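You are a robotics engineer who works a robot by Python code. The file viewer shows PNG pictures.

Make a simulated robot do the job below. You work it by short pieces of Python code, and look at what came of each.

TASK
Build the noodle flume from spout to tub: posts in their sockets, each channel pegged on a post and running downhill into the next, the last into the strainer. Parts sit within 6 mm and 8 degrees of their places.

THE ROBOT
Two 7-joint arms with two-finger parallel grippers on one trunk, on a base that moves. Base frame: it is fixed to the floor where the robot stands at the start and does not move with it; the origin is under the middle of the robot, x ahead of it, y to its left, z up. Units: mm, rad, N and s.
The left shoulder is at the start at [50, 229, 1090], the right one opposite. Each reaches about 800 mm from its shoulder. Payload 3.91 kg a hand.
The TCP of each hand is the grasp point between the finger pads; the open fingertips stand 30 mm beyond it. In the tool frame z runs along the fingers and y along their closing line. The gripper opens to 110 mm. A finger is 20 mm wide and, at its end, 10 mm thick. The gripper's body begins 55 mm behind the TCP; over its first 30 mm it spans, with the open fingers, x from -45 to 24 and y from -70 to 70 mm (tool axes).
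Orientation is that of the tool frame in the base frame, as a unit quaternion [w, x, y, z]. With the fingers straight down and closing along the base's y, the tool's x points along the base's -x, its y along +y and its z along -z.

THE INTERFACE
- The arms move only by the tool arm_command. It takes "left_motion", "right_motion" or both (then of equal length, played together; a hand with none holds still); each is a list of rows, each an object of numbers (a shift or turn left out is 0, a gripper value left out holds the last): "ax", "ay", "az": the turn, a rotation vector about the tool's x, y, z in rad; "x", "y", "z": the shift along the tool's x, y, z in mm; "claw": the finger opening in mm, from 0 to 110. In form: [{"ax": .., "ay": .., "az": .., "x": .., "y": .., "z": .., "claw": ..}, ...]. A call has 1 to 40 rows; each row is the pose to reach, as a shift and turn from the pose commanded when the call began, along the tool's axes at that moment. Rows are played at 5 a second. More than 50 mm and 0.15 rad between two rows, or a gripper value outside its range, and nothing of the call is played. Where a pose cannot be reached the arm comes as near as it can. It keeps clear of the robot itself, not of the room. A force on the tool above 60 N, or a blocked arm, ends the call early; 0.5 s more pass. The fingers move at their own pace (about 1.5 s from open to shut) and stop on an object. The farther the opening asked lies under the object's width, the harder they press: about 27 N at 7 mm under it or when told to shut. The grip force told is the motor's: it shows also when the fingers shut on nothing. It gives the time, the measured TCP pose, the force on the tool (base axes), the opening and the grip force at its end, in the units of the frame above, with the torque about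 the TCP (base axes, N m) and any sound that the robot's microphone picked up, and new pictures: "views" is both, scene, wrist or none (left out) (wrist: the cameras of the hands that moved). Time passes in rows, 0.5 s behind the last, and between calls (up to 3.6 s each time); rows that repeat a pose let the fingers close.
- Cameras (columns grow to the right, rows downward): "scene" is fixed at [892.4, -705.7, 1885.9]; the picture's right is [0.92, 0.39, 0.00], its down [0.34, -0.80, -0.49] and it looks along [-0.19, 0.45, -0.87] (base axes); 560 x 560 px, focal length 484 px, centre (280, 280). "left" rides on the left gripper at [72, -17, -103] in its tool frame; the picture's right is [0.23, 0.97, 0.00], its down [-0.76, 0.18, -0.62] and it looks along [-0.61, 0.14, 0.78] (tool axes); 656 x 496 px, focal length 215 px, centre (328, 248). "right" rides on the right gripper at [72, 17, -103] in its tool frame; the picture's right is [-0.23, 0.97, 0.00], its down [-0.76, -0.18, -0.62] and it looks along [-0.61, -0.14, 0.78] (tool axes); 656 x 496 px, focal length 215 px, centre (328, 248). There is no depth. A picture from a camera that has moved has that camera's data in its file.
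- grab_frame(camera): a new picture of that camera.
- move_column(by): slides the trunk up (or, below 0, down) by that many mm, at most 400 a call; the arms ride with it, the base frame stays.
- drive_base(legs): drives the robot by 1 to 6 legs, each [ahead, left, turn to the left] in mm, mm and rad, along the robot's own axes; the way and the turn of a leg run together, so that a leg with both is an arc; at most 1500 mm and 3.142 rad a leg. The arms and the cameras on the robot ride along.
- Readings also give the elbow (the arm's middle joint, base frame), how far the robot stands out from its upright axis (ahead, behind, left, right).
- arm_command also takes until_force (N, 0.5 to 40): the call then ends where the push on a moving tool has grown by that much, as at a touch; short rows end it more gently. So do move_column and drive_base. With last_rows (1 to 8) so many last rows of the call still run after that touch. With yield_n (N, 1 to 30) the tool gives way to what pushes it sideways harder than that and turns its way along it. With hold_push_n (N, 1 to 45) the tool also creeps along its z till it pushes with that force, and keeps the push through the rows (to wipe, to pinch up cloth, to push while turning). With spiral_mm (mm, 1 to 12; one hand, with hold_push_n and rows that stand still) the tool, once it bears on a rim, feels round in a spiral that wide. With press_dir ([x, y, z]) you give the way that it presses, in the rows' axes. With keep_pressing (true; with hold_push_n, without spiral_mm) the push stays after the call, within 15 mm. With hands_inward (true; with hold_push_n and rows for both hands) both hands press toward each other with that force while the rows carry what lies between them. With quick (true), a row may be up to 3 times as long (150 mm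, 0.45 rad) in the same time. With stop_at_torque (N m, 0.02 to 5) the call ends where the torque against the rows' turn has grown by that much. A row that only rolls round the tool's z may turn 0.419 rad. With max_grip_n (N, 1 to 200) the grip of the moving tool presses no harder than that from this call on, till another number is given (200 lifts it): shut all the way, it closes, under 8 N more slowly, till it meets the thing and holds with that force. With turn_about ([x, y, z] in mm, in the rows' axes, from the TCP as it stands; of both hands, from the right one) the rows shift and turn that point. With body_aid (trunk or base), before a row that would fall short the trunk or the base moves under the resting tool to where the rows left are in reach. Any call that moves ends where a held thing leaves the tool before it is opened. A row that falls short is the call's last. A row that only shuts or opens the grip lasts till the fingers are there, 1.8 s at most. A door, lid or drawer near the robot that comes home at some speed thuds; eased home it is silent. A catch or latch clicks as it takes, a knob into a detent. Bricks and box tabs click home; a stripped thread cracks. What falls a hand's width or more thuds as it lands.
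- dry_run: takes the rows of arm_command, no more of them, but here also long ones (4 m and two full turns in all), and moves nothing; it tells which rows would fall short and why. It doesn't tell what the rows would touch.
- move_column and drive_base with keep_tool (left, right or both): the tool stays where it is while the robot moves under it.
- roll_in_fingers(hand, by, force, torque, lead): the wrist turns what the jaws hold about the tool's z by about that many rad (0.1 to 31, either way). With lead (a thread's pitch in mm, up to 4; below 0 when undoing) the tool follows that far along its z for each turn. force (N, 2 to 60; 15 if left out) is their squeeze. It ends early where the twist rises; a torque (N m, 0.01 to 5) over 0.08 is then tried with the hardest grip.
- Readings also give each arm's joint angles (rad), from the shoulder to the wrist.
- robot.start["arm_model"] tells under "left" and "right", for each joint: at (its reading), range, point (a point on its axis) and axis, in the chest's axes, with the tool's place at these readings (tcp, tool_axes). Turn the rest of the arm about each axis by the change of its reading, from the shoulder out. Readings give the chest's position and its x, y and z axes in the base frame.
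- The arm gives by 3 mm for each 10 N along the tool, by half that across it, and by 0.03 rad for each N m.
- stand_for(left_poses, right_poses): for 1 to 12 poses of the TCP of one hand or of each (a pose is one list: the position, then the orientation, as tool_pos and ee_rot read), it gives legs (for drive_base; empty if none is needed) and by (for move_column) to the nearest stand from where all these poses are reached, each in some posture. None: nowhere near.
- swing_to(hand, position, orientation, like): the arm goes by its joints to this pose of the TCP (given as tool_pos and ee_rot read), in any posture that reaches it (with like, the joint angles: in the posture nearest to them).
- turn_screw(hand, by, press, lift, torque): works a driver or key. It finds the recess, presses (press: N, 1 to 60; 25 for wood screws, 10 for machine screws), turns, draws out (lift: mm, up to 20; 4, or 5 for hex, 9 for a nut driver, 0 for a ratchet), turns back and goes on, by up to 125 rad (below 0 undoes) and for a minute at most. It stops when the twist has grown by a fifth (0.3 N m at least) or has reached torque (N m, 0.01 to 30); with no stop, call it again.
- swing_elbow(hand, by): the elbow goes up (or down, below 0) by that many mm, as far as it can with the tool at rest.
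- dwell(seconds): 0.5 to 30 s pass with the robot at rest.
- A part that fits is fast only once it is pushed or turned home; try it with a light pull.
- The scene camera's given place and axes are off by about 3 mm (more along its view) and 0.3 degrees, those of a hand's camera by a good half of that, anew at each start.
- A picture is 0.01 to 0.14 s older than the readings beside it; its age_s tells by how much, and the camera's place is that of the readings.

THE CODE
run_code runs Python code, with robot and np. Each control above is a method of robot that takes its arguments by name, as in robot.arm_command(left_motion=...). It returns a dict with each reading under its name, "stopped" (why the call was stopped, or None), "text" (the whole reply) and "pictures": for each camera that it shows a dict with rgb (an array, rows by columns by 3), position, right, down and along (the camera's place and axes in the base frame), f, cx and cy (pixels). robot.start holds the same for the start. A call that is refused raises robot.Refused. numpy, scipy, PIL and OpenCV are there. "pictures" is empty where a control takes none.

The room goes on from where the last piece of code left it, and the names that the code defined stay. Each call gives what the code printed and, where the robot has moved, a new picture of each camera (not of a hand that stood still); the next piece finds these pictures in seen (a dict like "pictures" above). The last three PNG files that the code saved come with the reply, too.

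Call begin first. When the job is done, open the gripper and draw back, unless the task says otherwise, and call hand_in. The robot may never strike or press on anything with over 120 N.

Request:
begin()

```text
The code runs in /workdir/runs/start0.
time: 0.0
left_tool_pos: [470.5, 48.6, 1201.0]
left_ee_rot: [0.0, 0.0, 1.0, 0.0]
left_ft_force: [-0.4, 0.7, -0.5]
left_moment: [-0.01, 0.0, 0.01]
left_opening: 110.0
left_gripper_force: 0.0
left_joint angles: [2.135, 0.176, -1.459, 1.045, -1.161, 2.011, -2.149]
left_elbow: [305.9, 262.8, 1257.6]
right_tool_pos: [386.5, -334.4, 1290.0]
right_ee_rot: [0.0, 0.0, 1.0, 0.0]
right_ft_force: [-0.4, 0.6, 1.0]
right_moment: [0.02, 0.0, 0.02]
right_opening: 109.9
right_gripper_force: 0.1
right_joint angles: [-0.246, 2.529, 0.658, 1.199, -0.71, 2.011, -2.852]
right_elbow: [130.0, -399.5, 1335.6]
trunk travel left (down, up): [-310.0, 193.0]
robot x, y, heading: [2.5, -1.6, -0.001]
stands out: [519.0, 295.0, 330.0, 469.0]
chest position: [0.5, 0.6, 1088.8]
chest axes: [[1.0, 0.0, 0.0], [0.0, 1.0, 0.0], [0.0, 0.0, 1.0]]
at 0 s; pictures: scene, right, left
```

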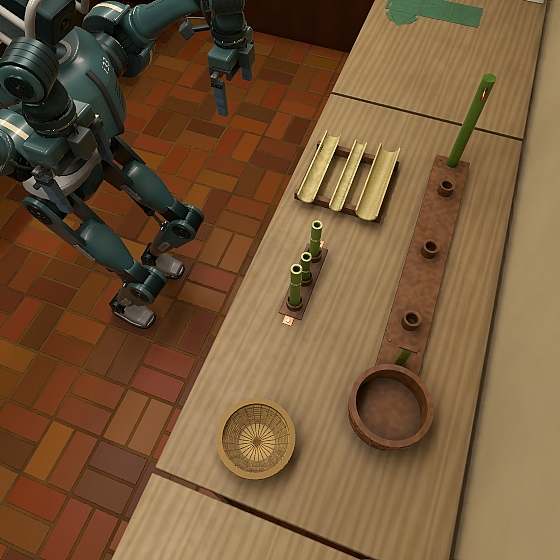

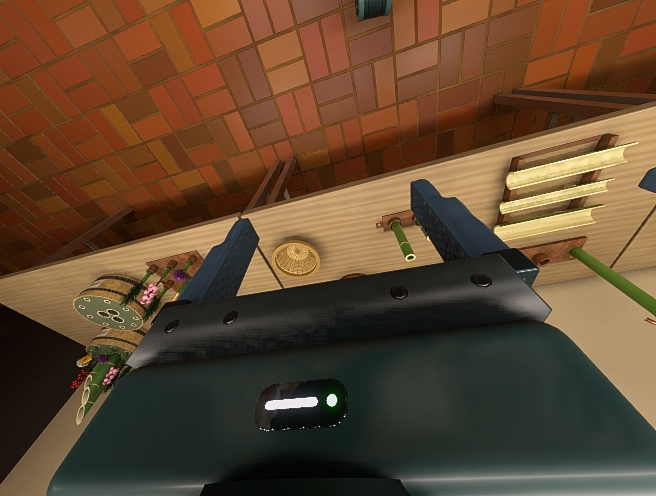

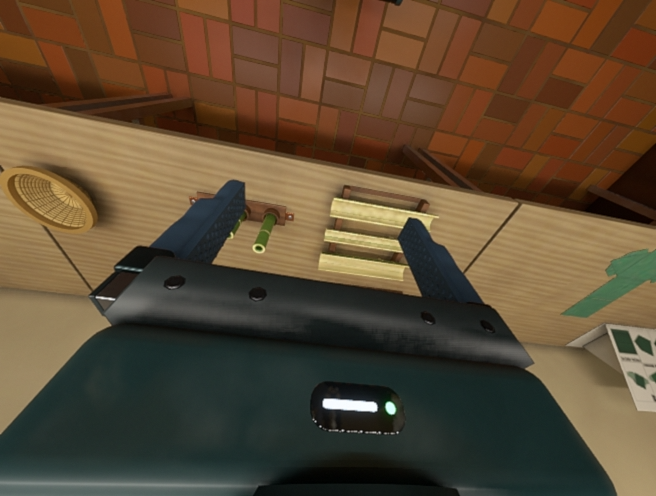

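```python
import numpy as np, cv2
from PIL import Image
S=robot.start
print(S.keys())
for k,v in S.items():
    if k not in('pictures','text'): print(k,v)
for k,p in S['pictures'].items():
    print(k,{a:(b if a!='rgb' else b.shape) for a,b in p.items()})
def crop(p,x0,y0,x1,y1,s,name):
    im=Image.fromarray(p['rgb'] if isinstance(p,dict) else p).crop((x0,y0,x1,y1)).resize((int((x1-x0)*s),int((y1-y0)*s)),Image.BICUBIC)
    im.save(name)
sc=S['pictures']['scene']
crop(sc,260,110,420,340,5,'a.png')
crop(sc,370,60,530,380,4,'b.png')
crop(sc,200,320,460,500,4,'c.png')
```

```text
dict_keys(['stopped', 'text', 'time', 'left_tool_pos', 'left_ee_rot', 'left_ft_force', 'left_moment', 'left_opening', 'left_gripper_force', 'left_joint angles', 'left_elbow', 'right_tool_pos', 'right_ee_rot', 'right_ft_force', 'right_moment', 'right_opening', 'right_gripper_force', 'right_joint angles', 'right_elbow', 'trunk travel left (down, up)', 'robot x, y, heading', 'stands out', 'chest position', 'chest axes', 'pictures', 'arm_model'])
stopped None
time 0.0
left_tool_pos [470.5, 48.6, 1201.0]
left_ee_rot [0.0, 0.0, 1.0, 0.0]
left_ft_force [-0.4, 0.7, -0.5]
left_moment [-0.01, 0.0, 0.01]
left_opening 110.0
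left_gripper_force 0.0
left_joint angles [2.135, 0.176, -1.459, 1.045, -1.161, 2.011, -2.149]
left_elbow [305.9, 262.8, 1257.6]
right_tool_pos [386.5, -334.4, 1290.0]
right_ee_rot [0.0, 0.0, 1.0, 0.0]
right_ft_force [-0.4, 0.6, 1.0]
right_moment [0.02, 0.0, 0.02]
right_opening 109.9
right_gripper_force 0.1
right_joint angles [-0.246, 2.529, 0.658, 1.199, -0.71, 2.011, -2.852]
right_elbow [130.0, -399.5, 1335.6]
trunk travel left (down, up) [-310.0, 193.0]
robot x, y, heading [2.5, -1.6, -0.001]
stands out [519.0, 295.0, 330.0, 469.0]
chest position [0.5, 0.6, 1088.8]
chest axes [[1.0, 0.0, 0.0], [0.0, 1.0, 0.0], [0.0, 0.0, 1.0]]
arm_model {'left': {'at': [2.13419, 0.17628, -1.45997, 1.04528, -1.16029, 2.00992, -2.14798], 'range': [[-1.15192, 2.96706], [-0.40143, 2.56563], [-2.56563, 2.56563], [0.03491, 2.51327], [-2.86234, 2.86234], [-2.00713, 2.00713], [-3.00197, 3.00197]], 'point': [[50.0, 164.6, 0.0], [50.0, 229.0, 0.0], [127.4, 245.3, 48.9], [309.8, 263.8, 166.7], [370.7, 203.8, 214.8], [471.5, 49.1, 301.5], [471.5, 49.1, 246.5]], 'axis': [[0.0, -1.0, 0.0], [-0.534, 0.0, 0.8455], [-0.8324, -0.1753, -0.5258], [0.5472, -0.109, -0.8299], [-0.4939, 0.7585, -0.4252], [0.838, 0.5457, 0.0], [0.0, 0.0, 1.0]], 'slides': [False, False, False, False, False, False, False], 'tcp': [471.5, 49.1, 111.5], 'tool_axes': [[-1.0, 0.0, 0.0], [0.0, 1.0, 0.0], [0.0, 0.0, -1.0]]}, 'right': {'at': [-0.24679, 2.52951, 0.65834, 1.19974, -0.70983, 2.00992, -2.85204], 'range': [[-1.15192, 2.96706], [-0.40143, 2.56563], [-2.56563, 2.56563], [0.03491, 2.51327], [-2.86234, 2.86234], [-2.00713, 2.00713], [-3.00197, 3.00197]], 'point': [[50.0, -164.6, 0.0], [50.0, -229.0, 0.0], [68.6, -282.4, 73.8], [129.1, -397.1, 249.0], [209.9, -386.6, 303.5], [386.8, -334.0, 390.3], [386.8, -333.9, 335.3]], 'axis':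 [[0.0, -1.0, 0.0], [-0.9697, 0.0, 0.2444], [0.2, -0.5746, 0.7936], [-0.4822, 0.6474, 0.5902], [0.8674, 0.2583, 0.4253], [-0.2856, 0.9583, 0.0005], [0.0, 0.0005, -1.0]], 'slides': [False, False, False, False, False, False, False], 'tcp': [386.8, -333.9, 200.3], 'tool_axes': [[-1.0, -0.0001, 0.0], [-0.0001, 1.0, 0.0005], [0.0, 0.0005, -1.0]]}}
scene {'position': array([ 892.4, -705.7, 1885.9]), 'right': array([0.9225, 0.3859, 0.    ]), 'down': array([ 0.3364, -0.8042, -0.4901]), 'along': array([-0.1891,  0.4521, -0.8717]), 'f': 483.7, 'cx': 280.0, 'cy': 280.0, 'age_s': 0.046, 'rgb': (560, 560, 3)}
right {'position': array([ 314.7, -316.3, 1394.5]), 'right': array([2.284e-01, 9.736e-01, 2.000e-04]), 'down': array([ 0.7616, -0.1787,  0.6229]), 'along': array([ 0.6064, -0.1421, -0.7823]), 'f': 214.8, 'cx': 328.0, 'cy': 248.0, 'age_s': 0.027, 'rgb': (496, 656, 3)}
left {'position': array([ 398.9,   32.6, 1303.3]), 'right': array([-2.270e-01,  9.738e-01, -2.000e-04]), 'down': array([0.762 , 0.1778, 0.6227]), 'along': array([ 0.6065,  0.1412, -0.7825]), 'f': 214.8, 'cx': 328.0, 'cy': 248.0, 'age_s': 0.038, 'rgb': (496, 656, 3)}
at 0 s; pictures: a.png, b.png, c.png
```

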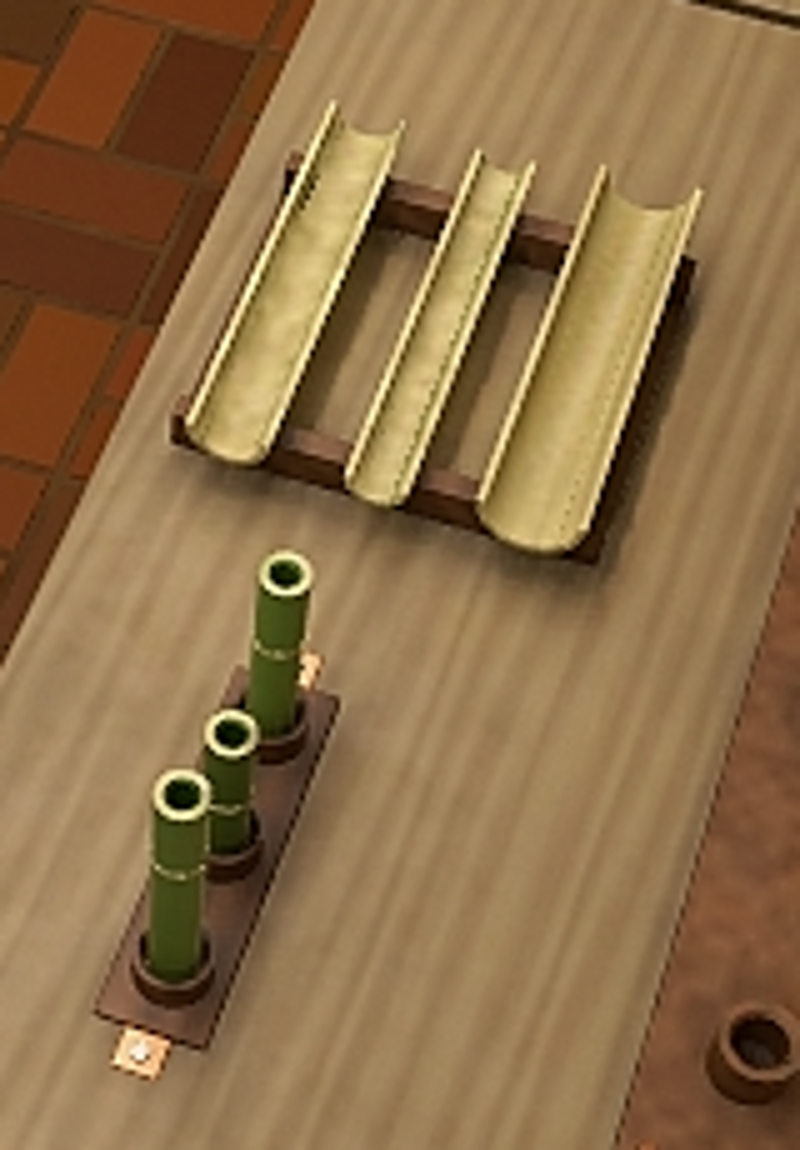

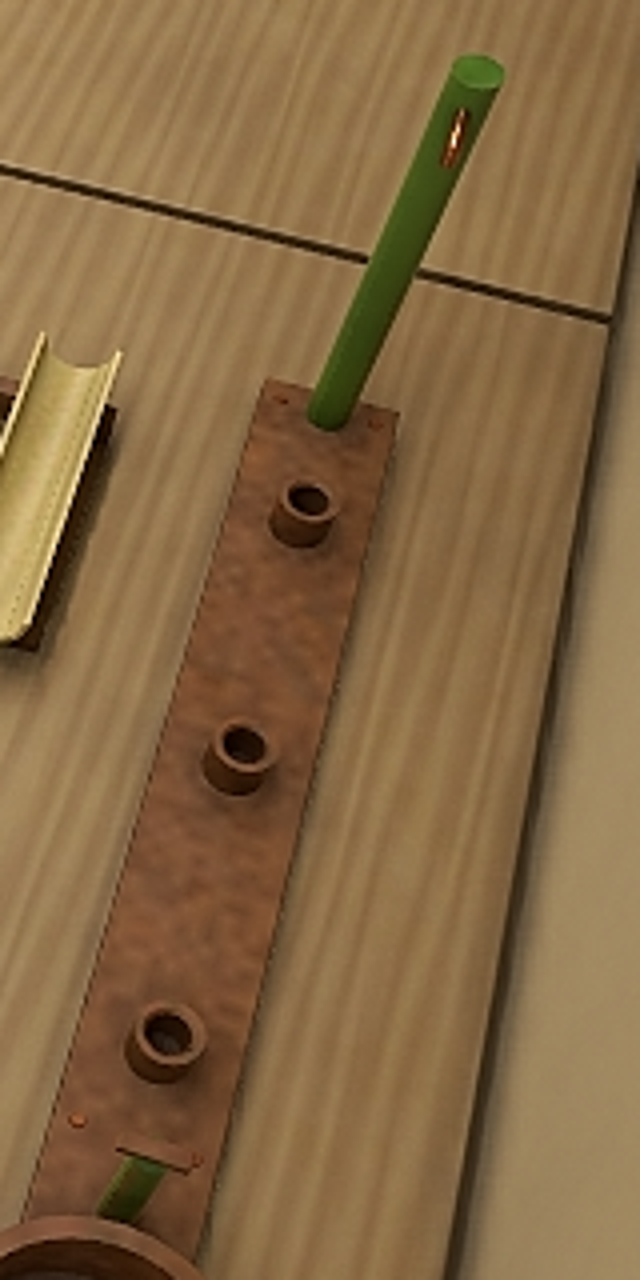

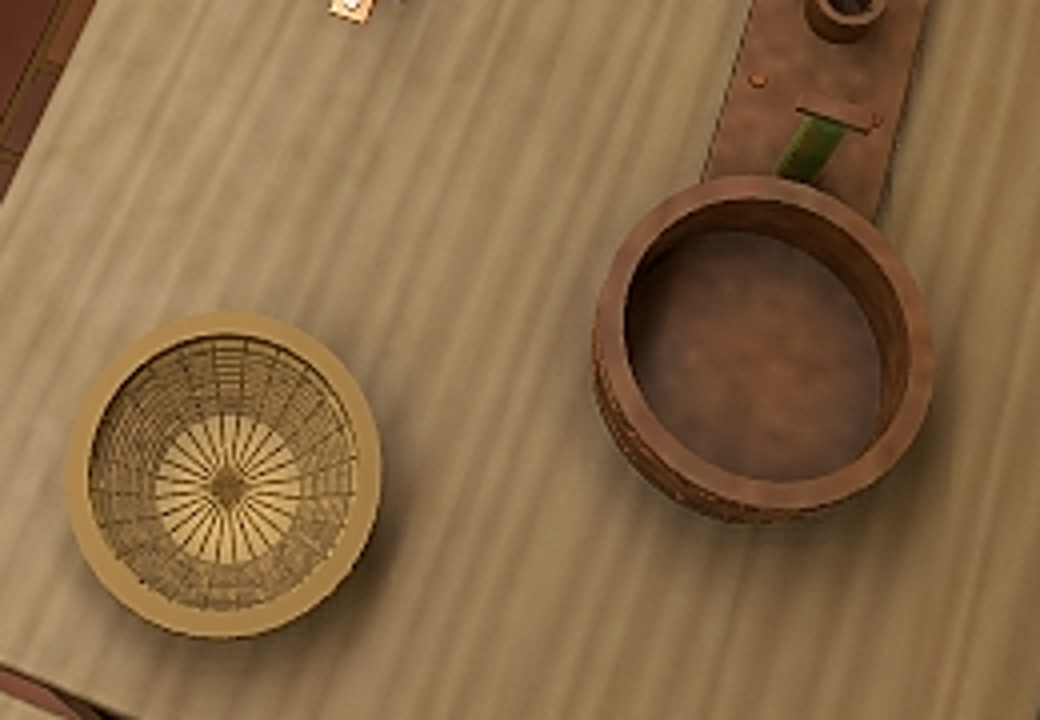

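```python
from scipy.spatial.transform import Rotation as Rot
def ray(p,u,v):
    d=np.array(p['along'])+np.array(p['right'])*(u-p['cx'])/p['f']+np.array(p['down'])*(v-p['cy'])/p['f']
    return np.array(p['position'],float),d/np.linalg.norm(d)
def onz(p,u,v,z):
    o,d=ray(p,u,v); return o+d*(z-o[2])/d[2]
def proj(p,X):
    X=np.array(X,float)-np.array(p['position'])
    z=X@np.array(p['along'])
    return np.stack([p['cx']+p['f']*(X@np.array(p['right']))/z,p['cy']+p['f']*(X@np.array(p['down']))/z],-1)
def tri(*obs):
    A=np.zeros((3,3));b=np.zeros(3)
    for p,u,v in obs:
        o,d=ray(p,u,v);M=np.eye(3)-np.outer(d,d);A+=M;b+=M@o
    X=np.linalg.solve(A,b)
    return X,[np.round(proj(p,X)-np.array([u,v]),1) for p,u,v in obs]
L0=S['pictures']['left'];R0=S['pictures']['right']
crop(L0,170,160,460,310,4,'a.png')
crop(R0,360,110,656,340,4,'b.png')
```

```text
at 0 s; pictures: a.png, b.png
```

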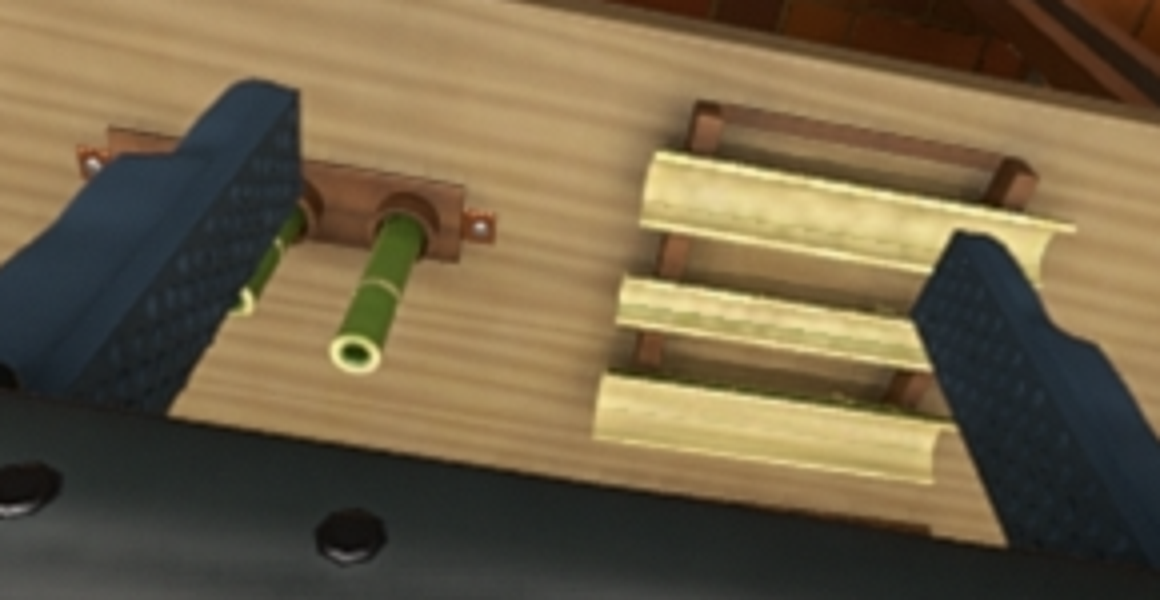

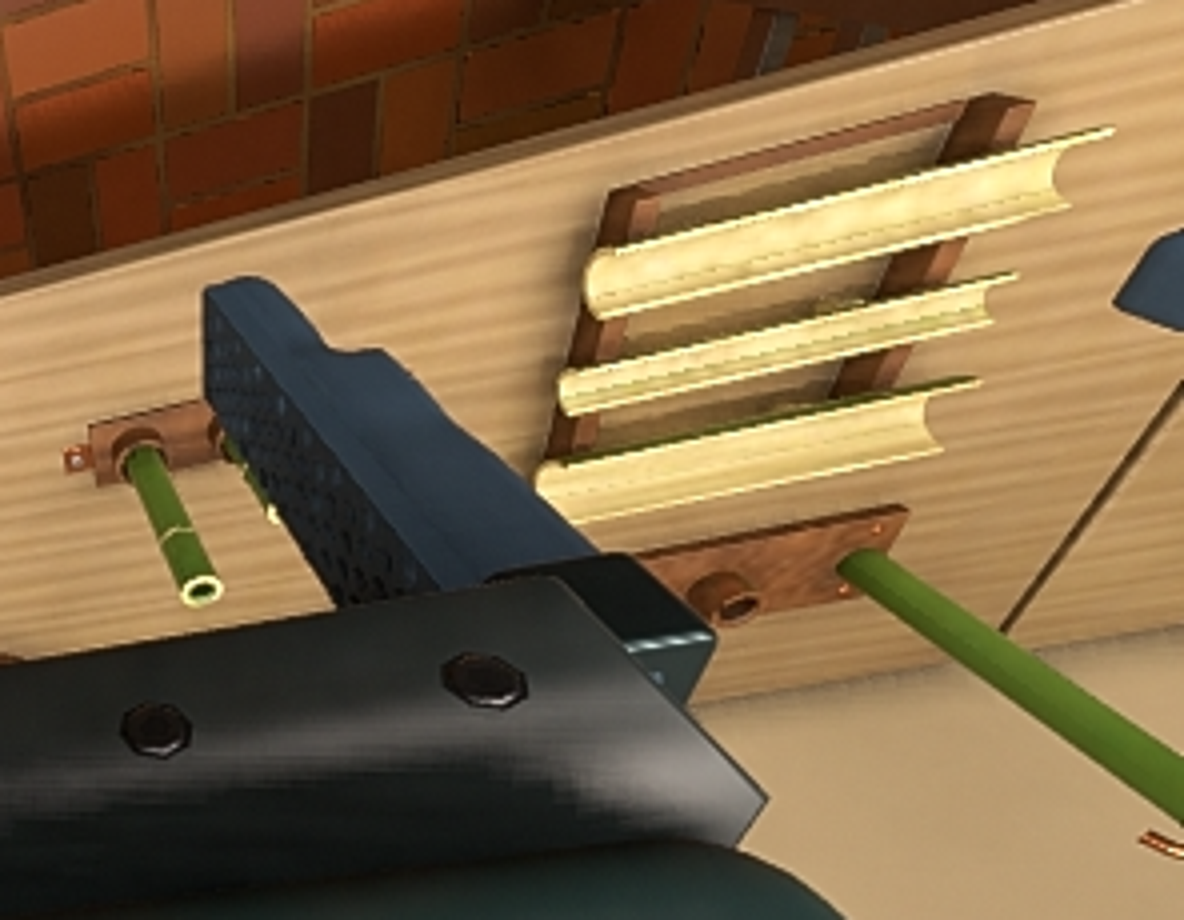

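```python
np.set_printoptions(precision=1,suppress=True,linewidth=160)
sa=lambda x,y:(sc,260+x/5-.0,110+y/5)
sb=lambda x,y:(sc,370+x/4,60+y/4)
scc=lambda x,y:(sc,200+x/4,320+y/4)
la=lambda x,y:(L0,170+x/4,160+y/4)
rb=lambda x,y:(R0,360+x/4,110+y/4)
print('postA top',tri(sa(285,573),la(356,353)))
print('postC top',tri(sa(181,794),rb(202,590)))
print('screw -y',tri(sa(140,1053),rb(77,460),la(93,163)))
print('screw +y',tri(sa(308,668),la(481,228)))
print('socket1 top',tri(sb(309,498),rb(739,605)))
print('plank corner',tri(sb(267,379),rb(905,507)))
print('ch near tip +y,-x',tri(sa(334,101),rb(1113,130),la(1075,228)))
print('ch near tip +y,+x',tri(sa(404,121),rb(1070,205)))
print('ch mid tip +y,-x',tri(sa(479,150),rb(1017,275)))
print('ch mid tip +y,+x',tri(sa(534,161),rb(992,320)))
print('ch far tip +y,-x',tri(sa(605,167),rb(980,381)))
print('ch far tip +y,+x',tri(sa(700,188),rb(941,449),la(933,482)))
print('ch near -y,-x',tri(sa(188,428),la(655,153)))
print('ch near -y,+x',tri(sa(268,447),la(642,225)))
print('ch mid -y,-x',tri(sa(349,480),la(623,278)))
print('ch mid -y,+x',tri(sa(410,492),la(617,322)))
print('ch far -y,-x',tri(sa(480,503),la(603,373)))
print('ch far -y,+x',tri(sa(586,528),la(595,437)))
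print('strainer',tri(scc(229,487),(R0,296,257)))
```

```text
postA top (array([710.9, -45.2, 945.8]), [array([-0.3,  0.2]), array([0.3, 0.3])])
postC top (array([ 717.1, -193.3,  976.6]), [array([ 0.3, -0.4]), array([-0.4, -0.1])])
screw -y (array([ 717.6, -242.1,  803.2]), [array([-0.8, -0.2]), array([-0.6, -0.1]), array([1., 1.])])
screw +y (array([713.9,   2.9, 796.5]), [array([-1.3,  0.8]), array([0.8, 1.2])])
socket1 top (array([978.4, 305.3, 835.3]), [array([ 0.1, -0.5]), array([-0.5, -0.1])])
plank corner (array([925.4, 437. , 802.8]), [array([ 0. , -0.1]), array([-0.1, -0. ])])
ch near tip +y,-x (array([597.1, 357.5, 849.1]), [array([-0.5, -0.1]), array([-2.1,  0.7]), array([1.1, 0.5])])
ch near tip +y,+x (array([641.3, 363.1, 846.9]), [array([ 0.1, -0.6]), array([-1.2,  0.1])])
ch mid tip +y,-x (array([688.7, 363.9, 841.1]), [array([ 0.1, -0.6]), array([-1.1,  0. ])])
ch mid tip +y,+x (array([721.6, 367.4, 840.4]), [array([ 0.1, -0.3]), array([-0.6,  0. ])])
ch far tip +y,-x (array([762.8, 368.9, 851.6]), [array([ 0.1, -0.7]), array([-1.1, -0. ])])
ch far tip +y,+x (array([818.2, 367.3, 855. ]), [array([-0.4,  0. ]), array([-1.3,  0.3]), array([0.8, 0.4])])
ch near -y,-x (array([608.7,  95.4, 846.2]), [array([-0.3,  0.2]), array([0.2, 0.3])])
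ch near -y,+x (array([654.5,  98.5, 848.8]), [array([-0.1,  0.1]), array([0.1, 0.1])])
ch mid -y,-x (array([700.6,  98.1, 841.6]), [array([-0.6,  0.5]), array([0.5, 0.7])])
ch mid -y,+x (array([734.2, 101.5, 843.7]), [array([-0.5,  0.5]), array([0.4, 0.6])])
ch far -y,-x (array([772.2, 100.7, 853.4]), [array([-0.7,  0.7]), array([0.5, 0.8])])
ch far -y,+x (array([829.9, 106.3, 855.5]), [array([-0.4,  0.4]), array([0.3, 0.4])])
strainer (array([ 769.3, -537.3,  826. ]), [array([-0.2,  0.2]), array([0.2, 0. ])])
at 0 s; pictures: none, as the robot has not moved
```

```python
print('s1',onz(*sb(309,498),835),'s2',onz(*sb(244,744),835),'s3',onz(*sb(169,1031),835))
print('spout foot',onz(*sb(329,413),803))
print('spout foot',tri(sb(329,413),rb(858,567)))
print('table near edge',onz(sc,157,467,797),onz(sc,332,94,797))
print('table far edge',onz(sc,523,140,797),onz(sc,454,555,797))
for z in (850,870,890):
    print(z,'tub rim',onz(*scc(597,345),z),onz(*scc(934,345),z),onz(*scc(765,176),z),onz(*scc(765,510),z))
for z in (830,850):
    print(z,'strainer rim',onz(*scc(68,475),z),onz(*scc(381,475),z),onz(*scc(225,312),z),onz(*scc(225,637),z))
for z in (850,900,930,950):
    print(z,'rest',onz(*scc(835,115),z))
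for z in (1050,1100,1150,1200):
    print(z,'spout top',onz(*sb(478,73),z))
print('spout tip',tri(sb(450,165),rb(1143,837)))
print('postB',onz(*sa(231,733),920),onz(*sa(231,733),910))
print(robot.stand_for(left_poses=[[980,305,1050,0,0,1,0],[710,-45,940,0,0,1,0]],right_poses=[[985,-100,950,0,0,1,0]]))
```

```text
s1 [978.5 303.7 835. ] s2 [986.8  83.9 835. ] s3 [ 995.6 -134.2  835. ]
spout foot [976.1 420.6 803. ]
spout foot (array([974.9, 409.9, 816. ]), [array([ 0.1, -0.7]), array([-0.8, -0.1])])
table near edge [ 591.1 -661.5  797. ] [542.9 573.8 797. ]
table far edge [1156.4  605.3  797. ] [1208.6 -579.1  797. ]
850 tub rim [ 924.3 -397.5  850. ] [1090.8 -327.8  850. ] [ 980.6 -271.3  850. ] [1031.2 -444.7  850. ]
870 tub rim [ 923.7 -403.4  870. ] [1087.  -335.1  870. ] [ 978.9 -279.7  870. ] [1028.5 -449.8  870. ]
890 tub rim [ 923.1 -409.4  890. ] [1083.1 -342.4  890. ] [ 977.2 -288.1  890. ] [1025.9 -454.8  890. ]
830 strainer rim [ 689.1 -564.7  830. ] [ 841.7 -500.8  830. ] [ 730.1 -453.3  830. ] [ 798.2 -605.5  830. ]
850 strainer rim [ 692.9 -567.4  850. ] [ 842.6 -504.7  850. ] [ 733.2 -458.1  850. ] [ 799.9 -607.4  850. ]
850 rest [1007.1 -220.9  850. ]
900 rest [1001.6 -244.3  900. ]
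930 rest [ 998.3 -258.4  930. ]
950 rest [ 996.1 -267.7  950. ]
1050 spout top [ 980.3  490.2 1050. ]
1100 spout top [ 975.   418.7 1100. ]
1150 spout top [ 969.8  347.1 1150. ]
1200 spout top [ 964.5  275.6 1200. ]
spout tip (array([ 977.6,  368. , 1074.5]), [array([ 0.1, -0.9]), array([-1.4, -0.4])])
postB [ 715.4 -122.6  920. ] [ 713.6 -116.6  910. ]
{'stopped': None, 'text': 'legs: [[375.0, 75.0, 0.0]]\nby: 100.0', 'legs': [[375.0, 75.0, 0.0]], 'by': 100.0, 'pictures': {}}
at 0 s; pictures: scene
```

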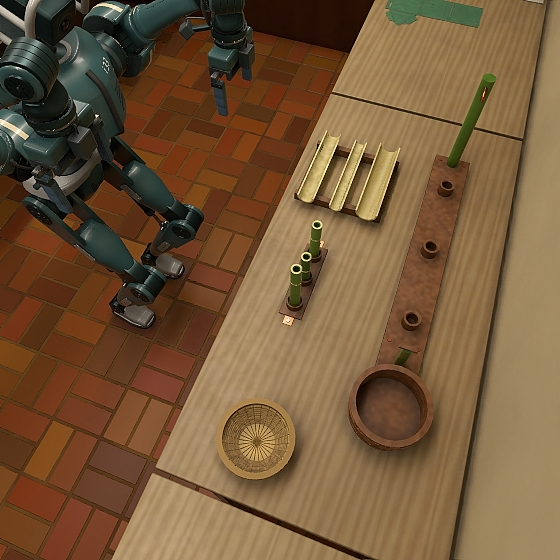

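```python
print(onz(sc,185,272,20),onz(sc,155,320,20))
print('knee',onz(sc,200,215,450),onz(sc,160,275,450),onz(sc,200,215,300),onz(sc,160,275,300))
crop(sc,0,0,280,350,3,'a.png')
ST=dict(S)
def upd(r):
    global ST
    for k,v in r.items():
        if k not in('pictures','text'): ST[k]=v
    return r
def q2R(q): return Rot.from_quat([q[1],q[2],q[3],q[0]]).as_matrix()
def R2q(R):
    q=Rot.from_matrix(R).as_quat(); return [float(q[3]),float(q[0]),float(q[1]),float(q[2])]
def pose(h): return np.array(ST[h+'_tool_pos'],float),q2R(ST[h+'_ee_rot'])
def Rz(a): return Rot.from_rotvec([0,0,a]).as_matrix()
def Ry(a): return Rot.from_rotvec([0,a,0]).as_matrix()
def Rx(a): return Rot.from_rotvec([a,0,0]).as_matrix()
DOWN=np.diag([-1.,1,-1])
def mkrows(h,wps,step=40,astep=0.12,claw=None,hold=0):
    p0,R0_=pose(h); rows=[]; pa,Ra=p0,R0_
    for pb,Rb in wps:
        pb=np.array(pb,float) if pb is not None else pa
        Rb=Ra if Rb is None else Rb
        rv=Rot.from_matrix(Ra.T@Rb).as_rotvec()
        n=max(1,int(np.ceil(max(np.linalg.norm(pb-pa)/step,np.linalg.norm(rv)/astep))))
        for i in range(1,n+1):
            p=pa+(pb-pa)*i/n; R=Ra@Rot.from_rotvec(rv*i/n).as_matrix()
            d=R0_.T@(p-p0); a=Rot.from_matrix(R0_.T@R).as_rotvec()
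            row=dict(x=float(d[0]),y=float(d[1]),z=float(d[2]),ax=float(a[0]),ay=float(a[1]),az=float(a[2]))
            if claw is not None: row['claw']=float(claw)
            rows.append(row)
        pa,Ra=pb,Rb
    rows+= [dict(rows[-1]) for _ in range(hold)]
    return rows
def brief(h,r=None):
    p,R=pose(h)
    print(h,'t',ST['time'],'pos',p,'q',ST[h+'_ee_rot'],'F',ST[h+'_ft_force'],'M',ST[h+'_moment'],'open',ST[h+'_opening'],'grip',ST[h+'_gripper_force'],'stopped',ST['stopped'])
def go(h,wps,step=40,astep=0.12,claw=None,hold=0,verbose=False,**kw):
    rows=mkrows(h,wps,step,astep,claw,hold)
    r=upd(robot.arm_command(**{h+'_motion':rows},**kw))
    if verbose or r['stopped']: print(r['text'])
    else: brief(h)
    return r
def dry(h,wps,**kw):
    r=robot.dry_run(**{h+'_motion':mkrows(h,wps,**kw)}); print(r['text']); return r
```

```text
[ 80.3 136.1  20. ] [  74.9 -121.    20. ]
knee [203.  178.7 450. ] [ 194.1 -101.5  450. ] [131.  271.1 300. ] [121.2 -38.4 300. ]
at 0 s; pictures: a.png
```

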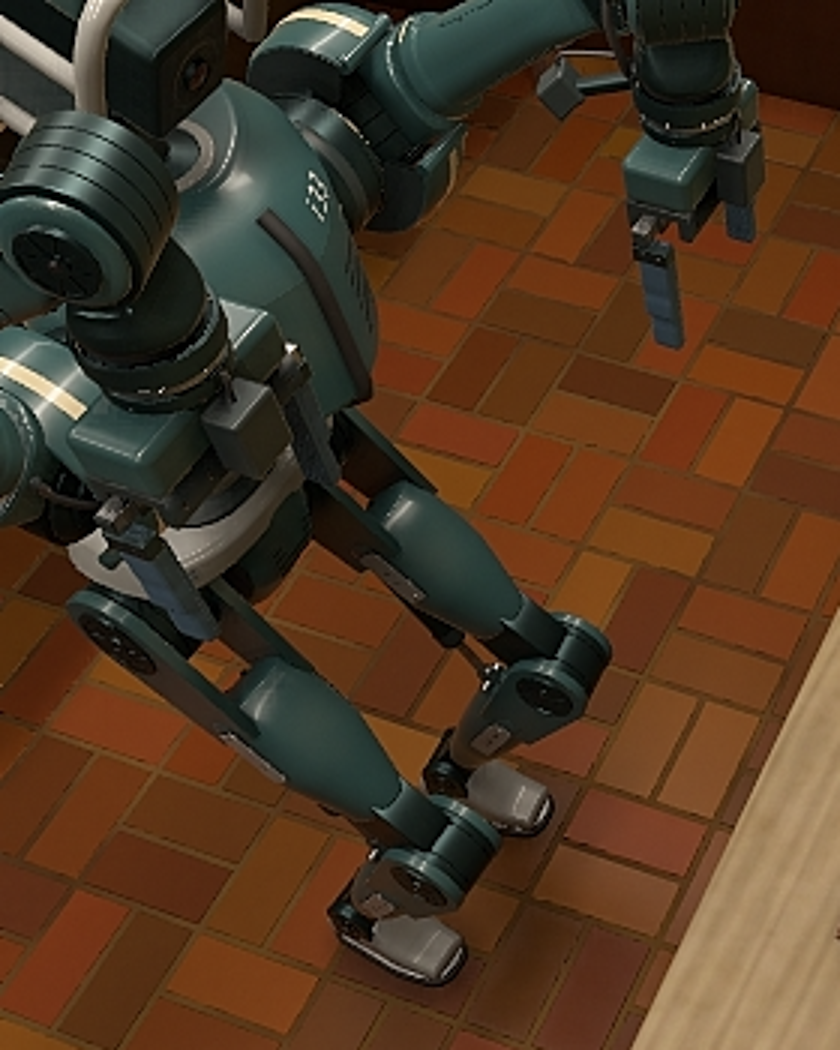

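```python
TH=0.039
def tilt(deg,yaw=0.0): return Rz(yaw)@Ry(-np.radians(deg))@DOWN
print(tilt(70))
dry('left',[([470,230,1050],tilt(35)),([500,230,865],tilt(70))])
```

```text
[[-0.3  0.   0.9]
 [ 0.   1.   0. ]
 [-0.9  0.  -0.3]]
left hand would fall short: row 11, 12 (row 11: joint 5 at its end (1 is at the shoulder); short by 22.0 mm and 0.07 rad; another posture of the arm reaches the last pose; with body_aid the robot looks for a place from which the rows are in reach)
at 0 s; pictures: scene
```

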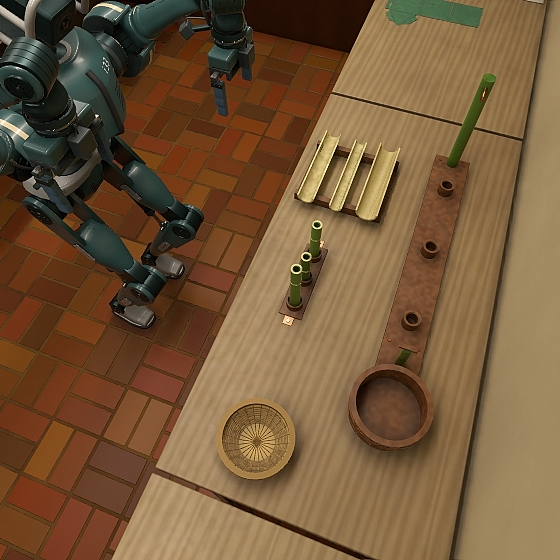

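```python
from scipy.optimize import least_squares
AM=S['arm_model']
def fk(h,q,chest=None):
    m=AM[h]; R=np.eye(3); t=np.zeros(3); pts=[]
    for i in range(7):
        a=np.array(m['axis'][i]); a=a/np.linalg.norm(a); p=np.array(m['point'][i])
        pts.append(R@p+t)
        Ri=Rot.from_rotvec(a*(q[i]-m['at'][i])).as_matrix()
        t=R@(p-Ri@p)+t; R=R@Ri
    P=R@np.array(m['tcp'])+t; RR=R@np.array(m['tool_axes']).T
    if chest is None: chest=(np.array(ST['chest position']),np.array(ST['chest axes']).T)
    c,C=chest
    return c+C@P,C@RR,[c+C@x for x in pts]
def chest_at(x,y,hd,z): return (np.array([x,y,z],float),Rz(hd))
def margin(h,q):
    r=np.array(AM[h]['range']); return np.minimum(q-r[:,0],r[:,1]-q)
def ik(h,P,R,q0=None,chest=None,w=0.02):
    r=np.array(AM[h]['range'])
    if q0 is None: q0=np.array(ST[h+'_joint angles'])
    q0=np.clip(q0,r[:,0]+1e-3,r[:,1]-1e-3)
    def f(q):
        p,RR,_=fk(h,q,chest)
        return np.r_[(p-P)/10,Rot.from_matrix(RR@R.T).as_rotvec()*20,w*(q-q0),w*5*np.maximum(0,0.5-margin(h,q))]
    s=least_squares(f,q0,bounds=(r[:,0],r[:,1]),max_nfev=60)
    p,RR,pts=fk(h,s.x,chest)
    return s.x,np.linalg.norm(p-P),np.linalg.norm(Rot.from_matrix(RR@R.T).as_rotvec()),pts
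def iks(h,P,R,chest=None,n=12,seed=0):
    rg=np.random.default_rng(seed); r=np.array(AM[h]['range']); out=[]
    for i in range(n):
        q0=rg.uniform(r[:,0],r[:,1]) if i else None
        q,e,a,pts=ik(h,np.array(P,float),R,q0,chest)
        if e<2 and a<0.02: out.append((margin(h,q).min(),q,pts[3]))
    out.sort(key=lambda x:-x[0])
    for m,q,el in out: print('%.2f'%m,' '.join('%6.2f'%x for x in q),'elbow',el)
    return out
print(fk('left',ST['left_joint angles'])[0],fk('right',ST['right_joint angles'])[0])
o=iks('left',[500,230,865],tilt(70))
```

```text
[ 471.8   49.7 1200.9] [ 387.  -333.7 1289.4]
0.32  -0.03  -0.04   0.03   2.19   0.01  -0.94  -0.06 elbow [ 62.  216.6 778.6]
0.32   0.55   1.00  -1.01   2.19  -0.20  -1.08   1.36 elbow [155.5 480.6 938.8]
at 0 s; pictures: none, as the robot has not moved
```

```python
o=iks('left',[430,230,1100],tilt(65))
q,e,a,pts=ik('left',np.array([430,230,1100.]),tilt(65),np.array([0.3,0.5,-0.5,2.19,0,-1,0.6]))
print(q,e,a,pts[3])
o=iks('left',[480,230,1100],tilt(60))
```

```text
0.00   1.13   1.02  -0.64   2.51   0.76  -1.70   1.07 elbow [ 214.6  486.7 1029.9]
0.00   1.91   1.22  -1.49   2.51  -2.27   1.41  -1.80 elbow [ 169.1  513.3 1132.8]
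0.00  -0.52   2.01   0.89   2.51  -2.24   1.19  -1.61 elbow [ 135.1  502.9 1209.9]
0.00   1.44   1.15  -0.98   2.51  -2.32   1.56  -1.92 elbow [ 191.9  506.1 1081.4]
0.00   2.13   1.21  -1.72   2.51  -2.26   1.35  -1.75 elbow [ 160.   513.  1153.5]
0.00  -0.23   2.18   0.55   2.51   0.89  -1.01   1.70 elbow [ 109.9  477.  1267. ]
[ 1.1  1.  -0.5  2.5  0.7 -1.8  1. ] 0.03667878227134348 0.00017333419743019907 [ 222.8  476.1 1011.2]
0.21  -0.41   2.23   0.67   2.30   1.01  -0.95   1.54 elbow [ 144.4  466.9 1265.8]
0.21  -0.35   2.28   0.60   2.30   1.02  -0.89   1.58 elbow [ 138.3  457.1 1281.3]
0.21   1.19   0.93  -0.70   2.30   0.78  -1.67   0.97 elbow [ 238.7  469.8 1030.6]
0.21   2.42   1.06  -2.09   2.30  -2.15   1.15  -1.75 elbow [ 168.1  491.9 1206.6]
0.21   1.89   1.12  -1.50   2.30  -2.21   1.36  -1.90 elbow [ 195.6  499.8 1138. ]
0.21   1.88   1.12  -1.49   2.30  -2.21   1.36  -1.90 elbow [ 196.1  499.8 1136.6]
0.21   1.44   1.05  -0.99   2.30  -2.28   1.53  -2.04 elbow [ 220.   489.7 1077.3]
0.21  -0.57   2.13   0.87   2.30  -2.14   1.07  -1.69 elbow [ 158.2  483.7 1231.5]
at 0 s; pictures: none, as the robot has not moved
```

```python
dry('left',[([470,150,1050],tilt(35,0.2)),([500,200,865],tilt(70,0.35))])
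dry('left',[([470,150,1050],tilt(35,0.2)),([500,230,865],tilt(60,0.5))])
dry('left',[([470,230,1050],tilt(35,-0.2)),([500,270,865],tilt(70,-0.3))])
dry('left',[([450,230,900],tilt(0)),([500,230,865],tilt(65))])
```

```text
every row is in reach
every row is in reach
left hand would fall short: row 11 (row 11: joint 5 at its end (1 is at the shoulder); short by 7.0 mm and 0.017 rad; another posture of the arm reaches the last pose; with body_aid the robot looks for a place from which the rows are in reach)
left hand would fall short: row 18, 19 (row 18: joint 5 at its end (1 is at the shoulder); short by 3.0 mm and 0.07 rad; another posture of the arm reaches the last pose; with body_aid the robot looks for a place from which the rows are in reach)
at 0 s; pictures: scene
```

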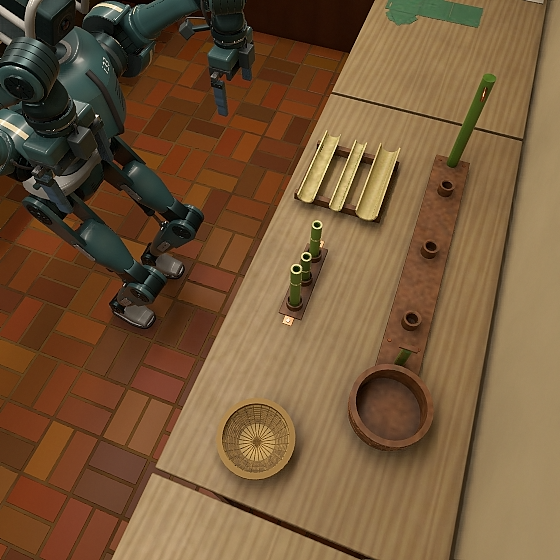

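```python
V={}
r=go('left',[([470,150,1050],tilt(35,0.2)),([505,230,865],tilt(68,0.4))],hold=2,views='both',verbose=True)
V['side1']=robot.grab_frame(camera='left')['pictures']['left']
p=V['side1']; print(p['position'],p['age_s'])
crop(p,150,60,500,290,3.5,'a.png')
```

```text
time: 3.2
left_tool_pos: [505.0, 229.1, 864.8]
left_ee_rot: [0.548, -0.164, 0.813, 0.11]
left_ft_force: [0.7, -0.5, -0.7]
left_mean force: [0.12, 0.55, -0.53]
left_moment: [0.0, 0.01, 0.01]
left_opening: 110.0
left_gripper_force: 0.1
left_joint angles: [1.763, 0.597, -2.368, 2.105, -2.862, 1.588, -0.827]
left_elbow: [311.9, 392.8, 1124.6]
right_tool_pos: [386.6, -334.4, 1289.9]
right_ee_rot: [0.0, 0.0, 1.0, 0.0]
right_ft_force: [-0.4, -0.3, 0.6]
right_mean force: [-0.12, 0.15, -0.33]
right_moment: [0.03, -0.04, -0.04]
right_opening: 109.9
right_gripper_force: 0.2
right_joint angles: [-0.248, 2.531, 0.658, 1.199, -0.71, 2.011, -2.852]
right_elbow: [130.0, -399.5, 1335.6]
left joints allow a turn about the tool's z of: [2.269, -3.84]
trunk travel left (down, up): [-310.0, 193.0]
robot x, y, heading: [2.5, -1.6, -0.001]
stands out: [559.0, 295.0, 463.0, 468.0]
chest position: [0.6, 0.5, 1088.6]
chest axes: [[1.0, 0.0, -0.0001], [0.0, 1.0, 0.0001], [0.0001, -0.0001, 1.0]]
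[399.1 164.7 836.1] 0.046
at 3 s; pictures: scene, left, a.png
```

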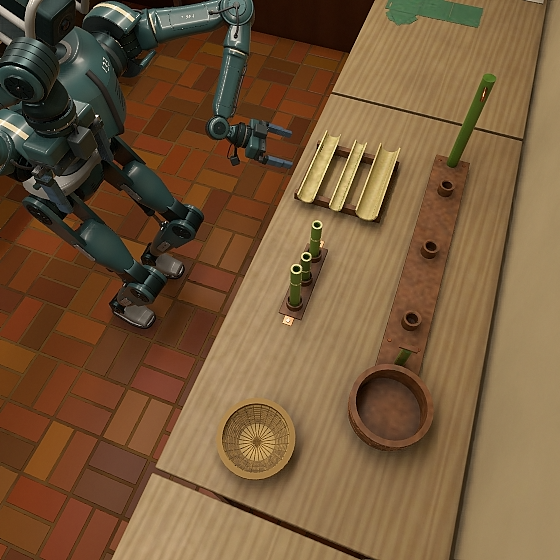

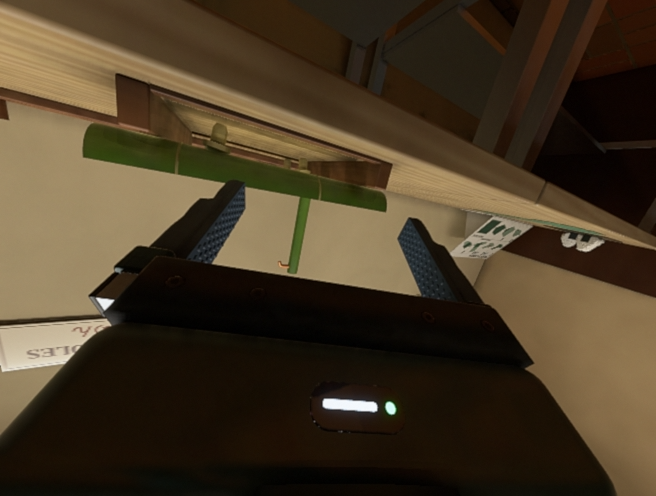

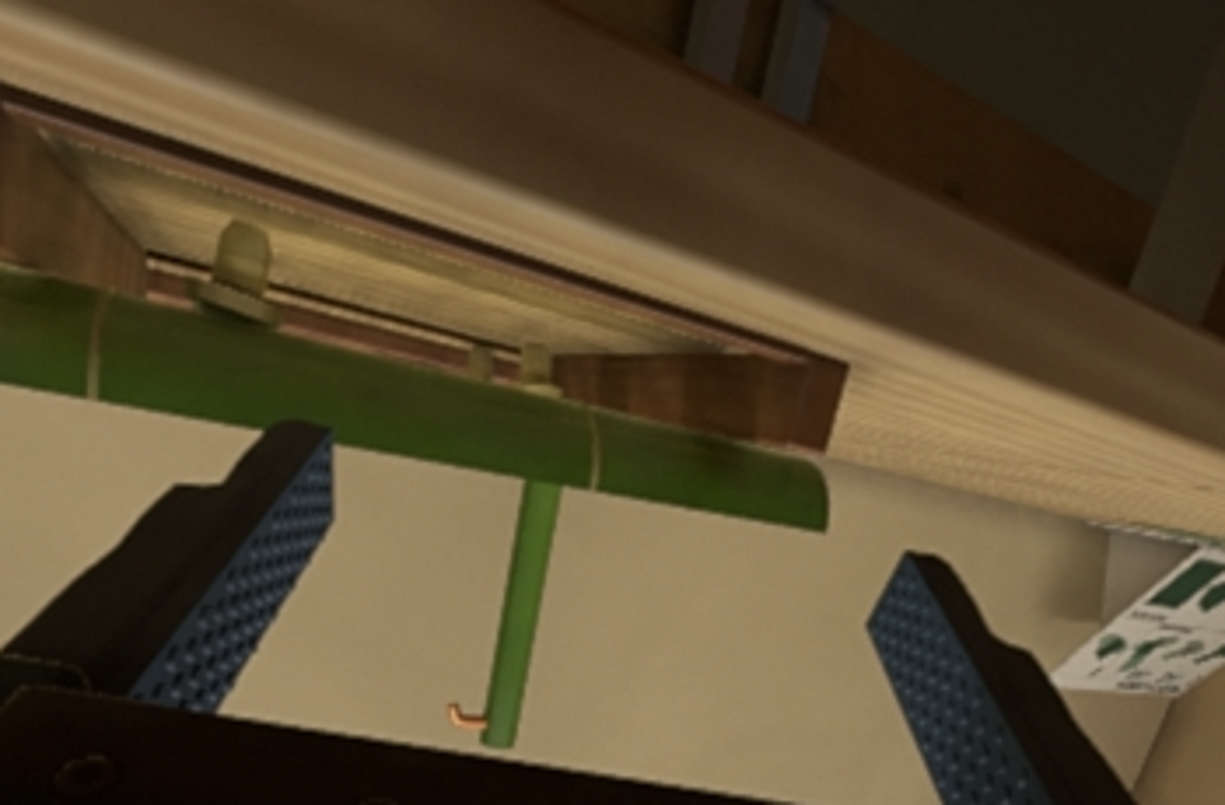

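```python
from PIL import ImageDraw
def rect(p,O,U,W,ur,wr,s,name=None,grid=10,gain=1.0,lab=2):
    # plane O+u*U+w*W ; image: u to the right, w up
    O,U,W=[np.array(x,float) for x in (O,U,W)]
    us=np.arange(ur[0],ur[1],np.sign(ur[1]-ur[0])/s); ws=np.arange(wr[1],wr[0],-np.sign(wr[1]-wr[0])/s)
    X=O+us[None,:,None]*U+ws[:,None,None]*W
    uv=proj(p,X).astype(np.float32)-0.5
    im=cv2.remap(np.ascontiguousarray(p['rgb']),uv[...,0],uv[...,1],cv2.INTER_CUBIC)
    if gain!=1: im=(255*(im/255.)**(1/gain)).astype(np.uint8)
    I=Image.fromarray(im).convert('RGBA')
    if grid:
        ov=Image.new('RGBA',I.size,(0,0,0,0)); d=ImageDraw.Draw(ov)
        for u in np.arange(np.ceil(min(ur)/grid)*grid,max(ur),grid):
            x=abs(u-ur[0])*s; big=(round(u/grid)%lab==0)
            d.line([(x,0),(x,I.size[1])],fill=(0,255,255,90 if big else 40))
            if big: d.text((x+2,2),'%g'%u,fill=(255,255,255,255))
        for w in np.arange(np.ceil(min(wr)/grid)*grid,max(wr),grid):
            y=abs(wr[1]-w)*s; big=(round(w/grid)%lab==0)
            d.line([(0,y),(I.size[0],y)],fill=(0,255,255,90 if big else 40))
            if big: d.text((2,y+1),'%g'%w,fill=(255,255,255,255))
        I=Image.alpha_composite(I,ov)
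    I=I.convert('RGB')
    if name: I.save(name)
    return I
def stack(ims,name,horiz=False):
    if horiz:
        W=sum(i.size[0] for i in ims);H=max(i.size[1] for i in ims)
    else:
        W=max(i.size[0] for i in ims);H=sum(i.size[1] for i in ims)
    o=Image.new('RGB',(W,H));k=0
    for i in ims:
        o.paste(i,(k,0) if horiz else (0,k));k+=i.size[0 if horiz else 1]
    o.save(name)
def snap(h,name):
    V[name]=robot.grab_frame(camera=h)['pictures'][h]; return V[name]
EX=np.array([np.cos(TH),np.sin(TH),0]);EY=np.array([-np.sin(TH),np.cos(TH),0]);EZ=np.array([0,0,1.])
r=go('left',[([550,245,865],tilt(68,0.4))],hold=2)
snap('left','side2')
a=rect(V['side1'],[635,0,0],EY,EZ,(380,70),(780,870),4,gain=1.6)
b=rect(V['side2'],[635,0,0],EY,EZ,(380,70),(780,870),4,gain=1.6)
stack([a,b],'a.png')
```

```text
left t 4.2 pos [551.9 245.5 866.3] q [0.548, -0.164, 0.813, 0.111] F [0.0, -0.3, -0.4] M [0.0, 0.01, 0.0] open 110.0 grip 0.0 stopped None
at 4 s; pictures: scene, left, a.png
```

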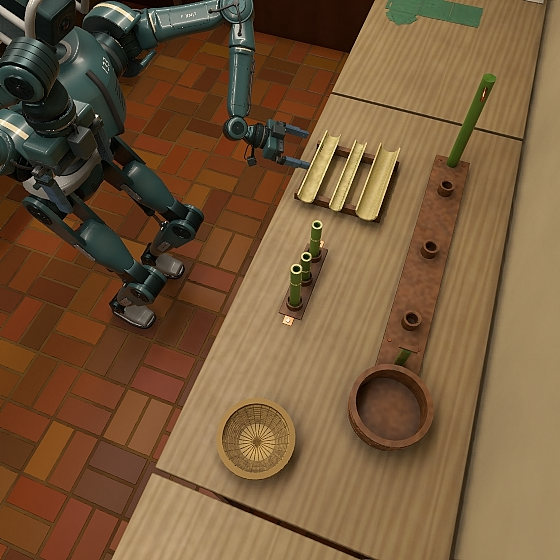

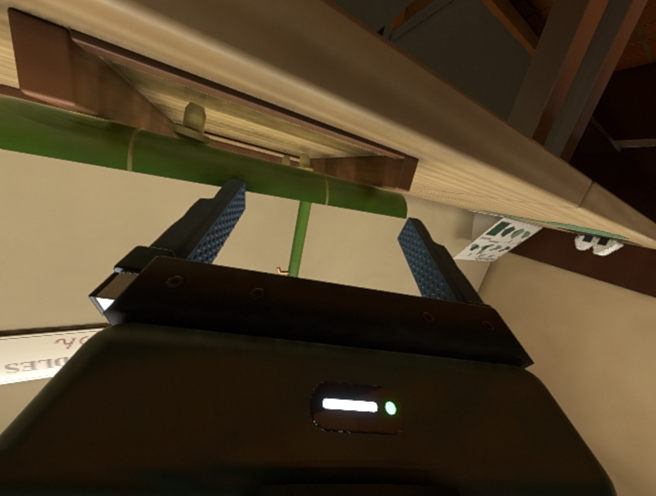

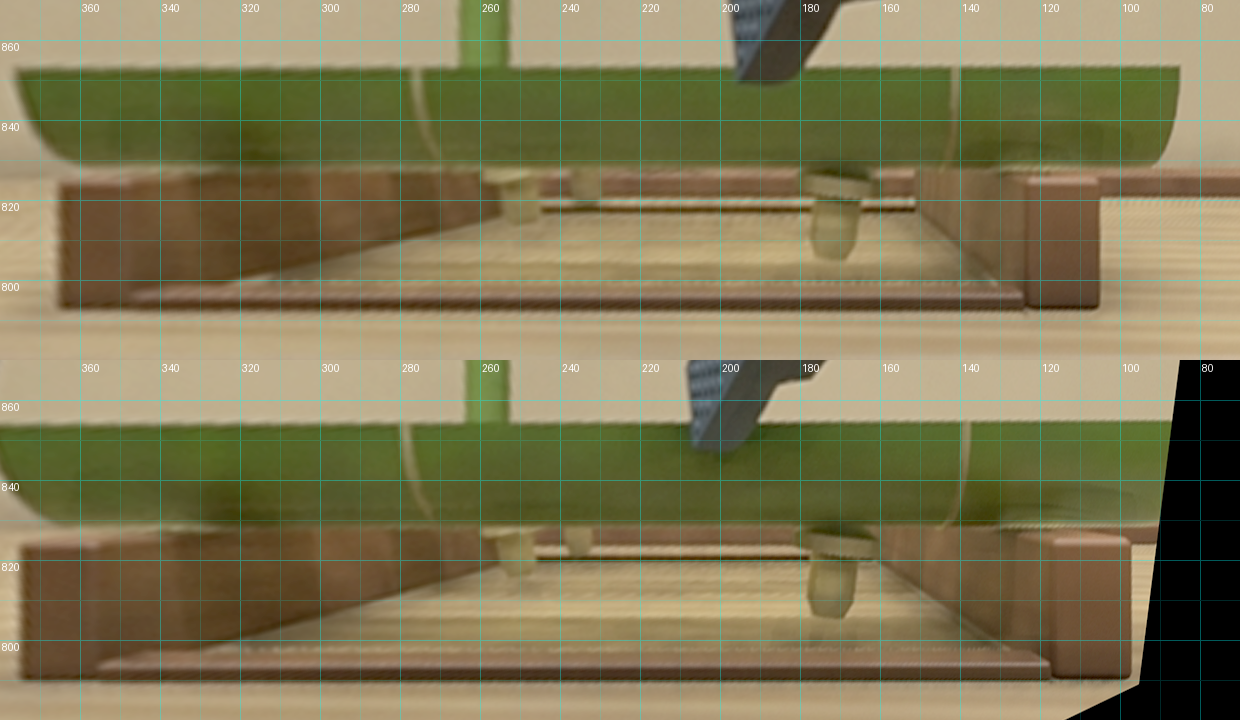

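```python
a=rect(V['side1'],[635,0,0],EY,EZ,(200,145),(795,840),11,gain=1.6,grid=5)
b=rect(V['side2'],[635,0,0],EY,EZ,(200,145),(795,840),11,gain=1.6,grid=5)
stack([a,b],'a.png',True)
r=go('left',[([545,330,862],tilt(68,0.4))],hold=2)
snap('left','side3')
ims=[]
for x in (635,720,804):
    ims.append(rect(V['side3'],[x,0,0],EY,EZ,(380,140),(790,860),5,gain=1.6))
stack(ims,'b.png')
```

```text
left t 5.0 pos [549.8 291.3 866.1] q [0.544, -0.171, 0.814, 0.114] F [0.0, 0.0, 0.3] M [0.0, 0.03, -0.02] open 110.0 grip 0.0 stopped None
at 5 s; pictures: scene, left, a.png, b.png
```

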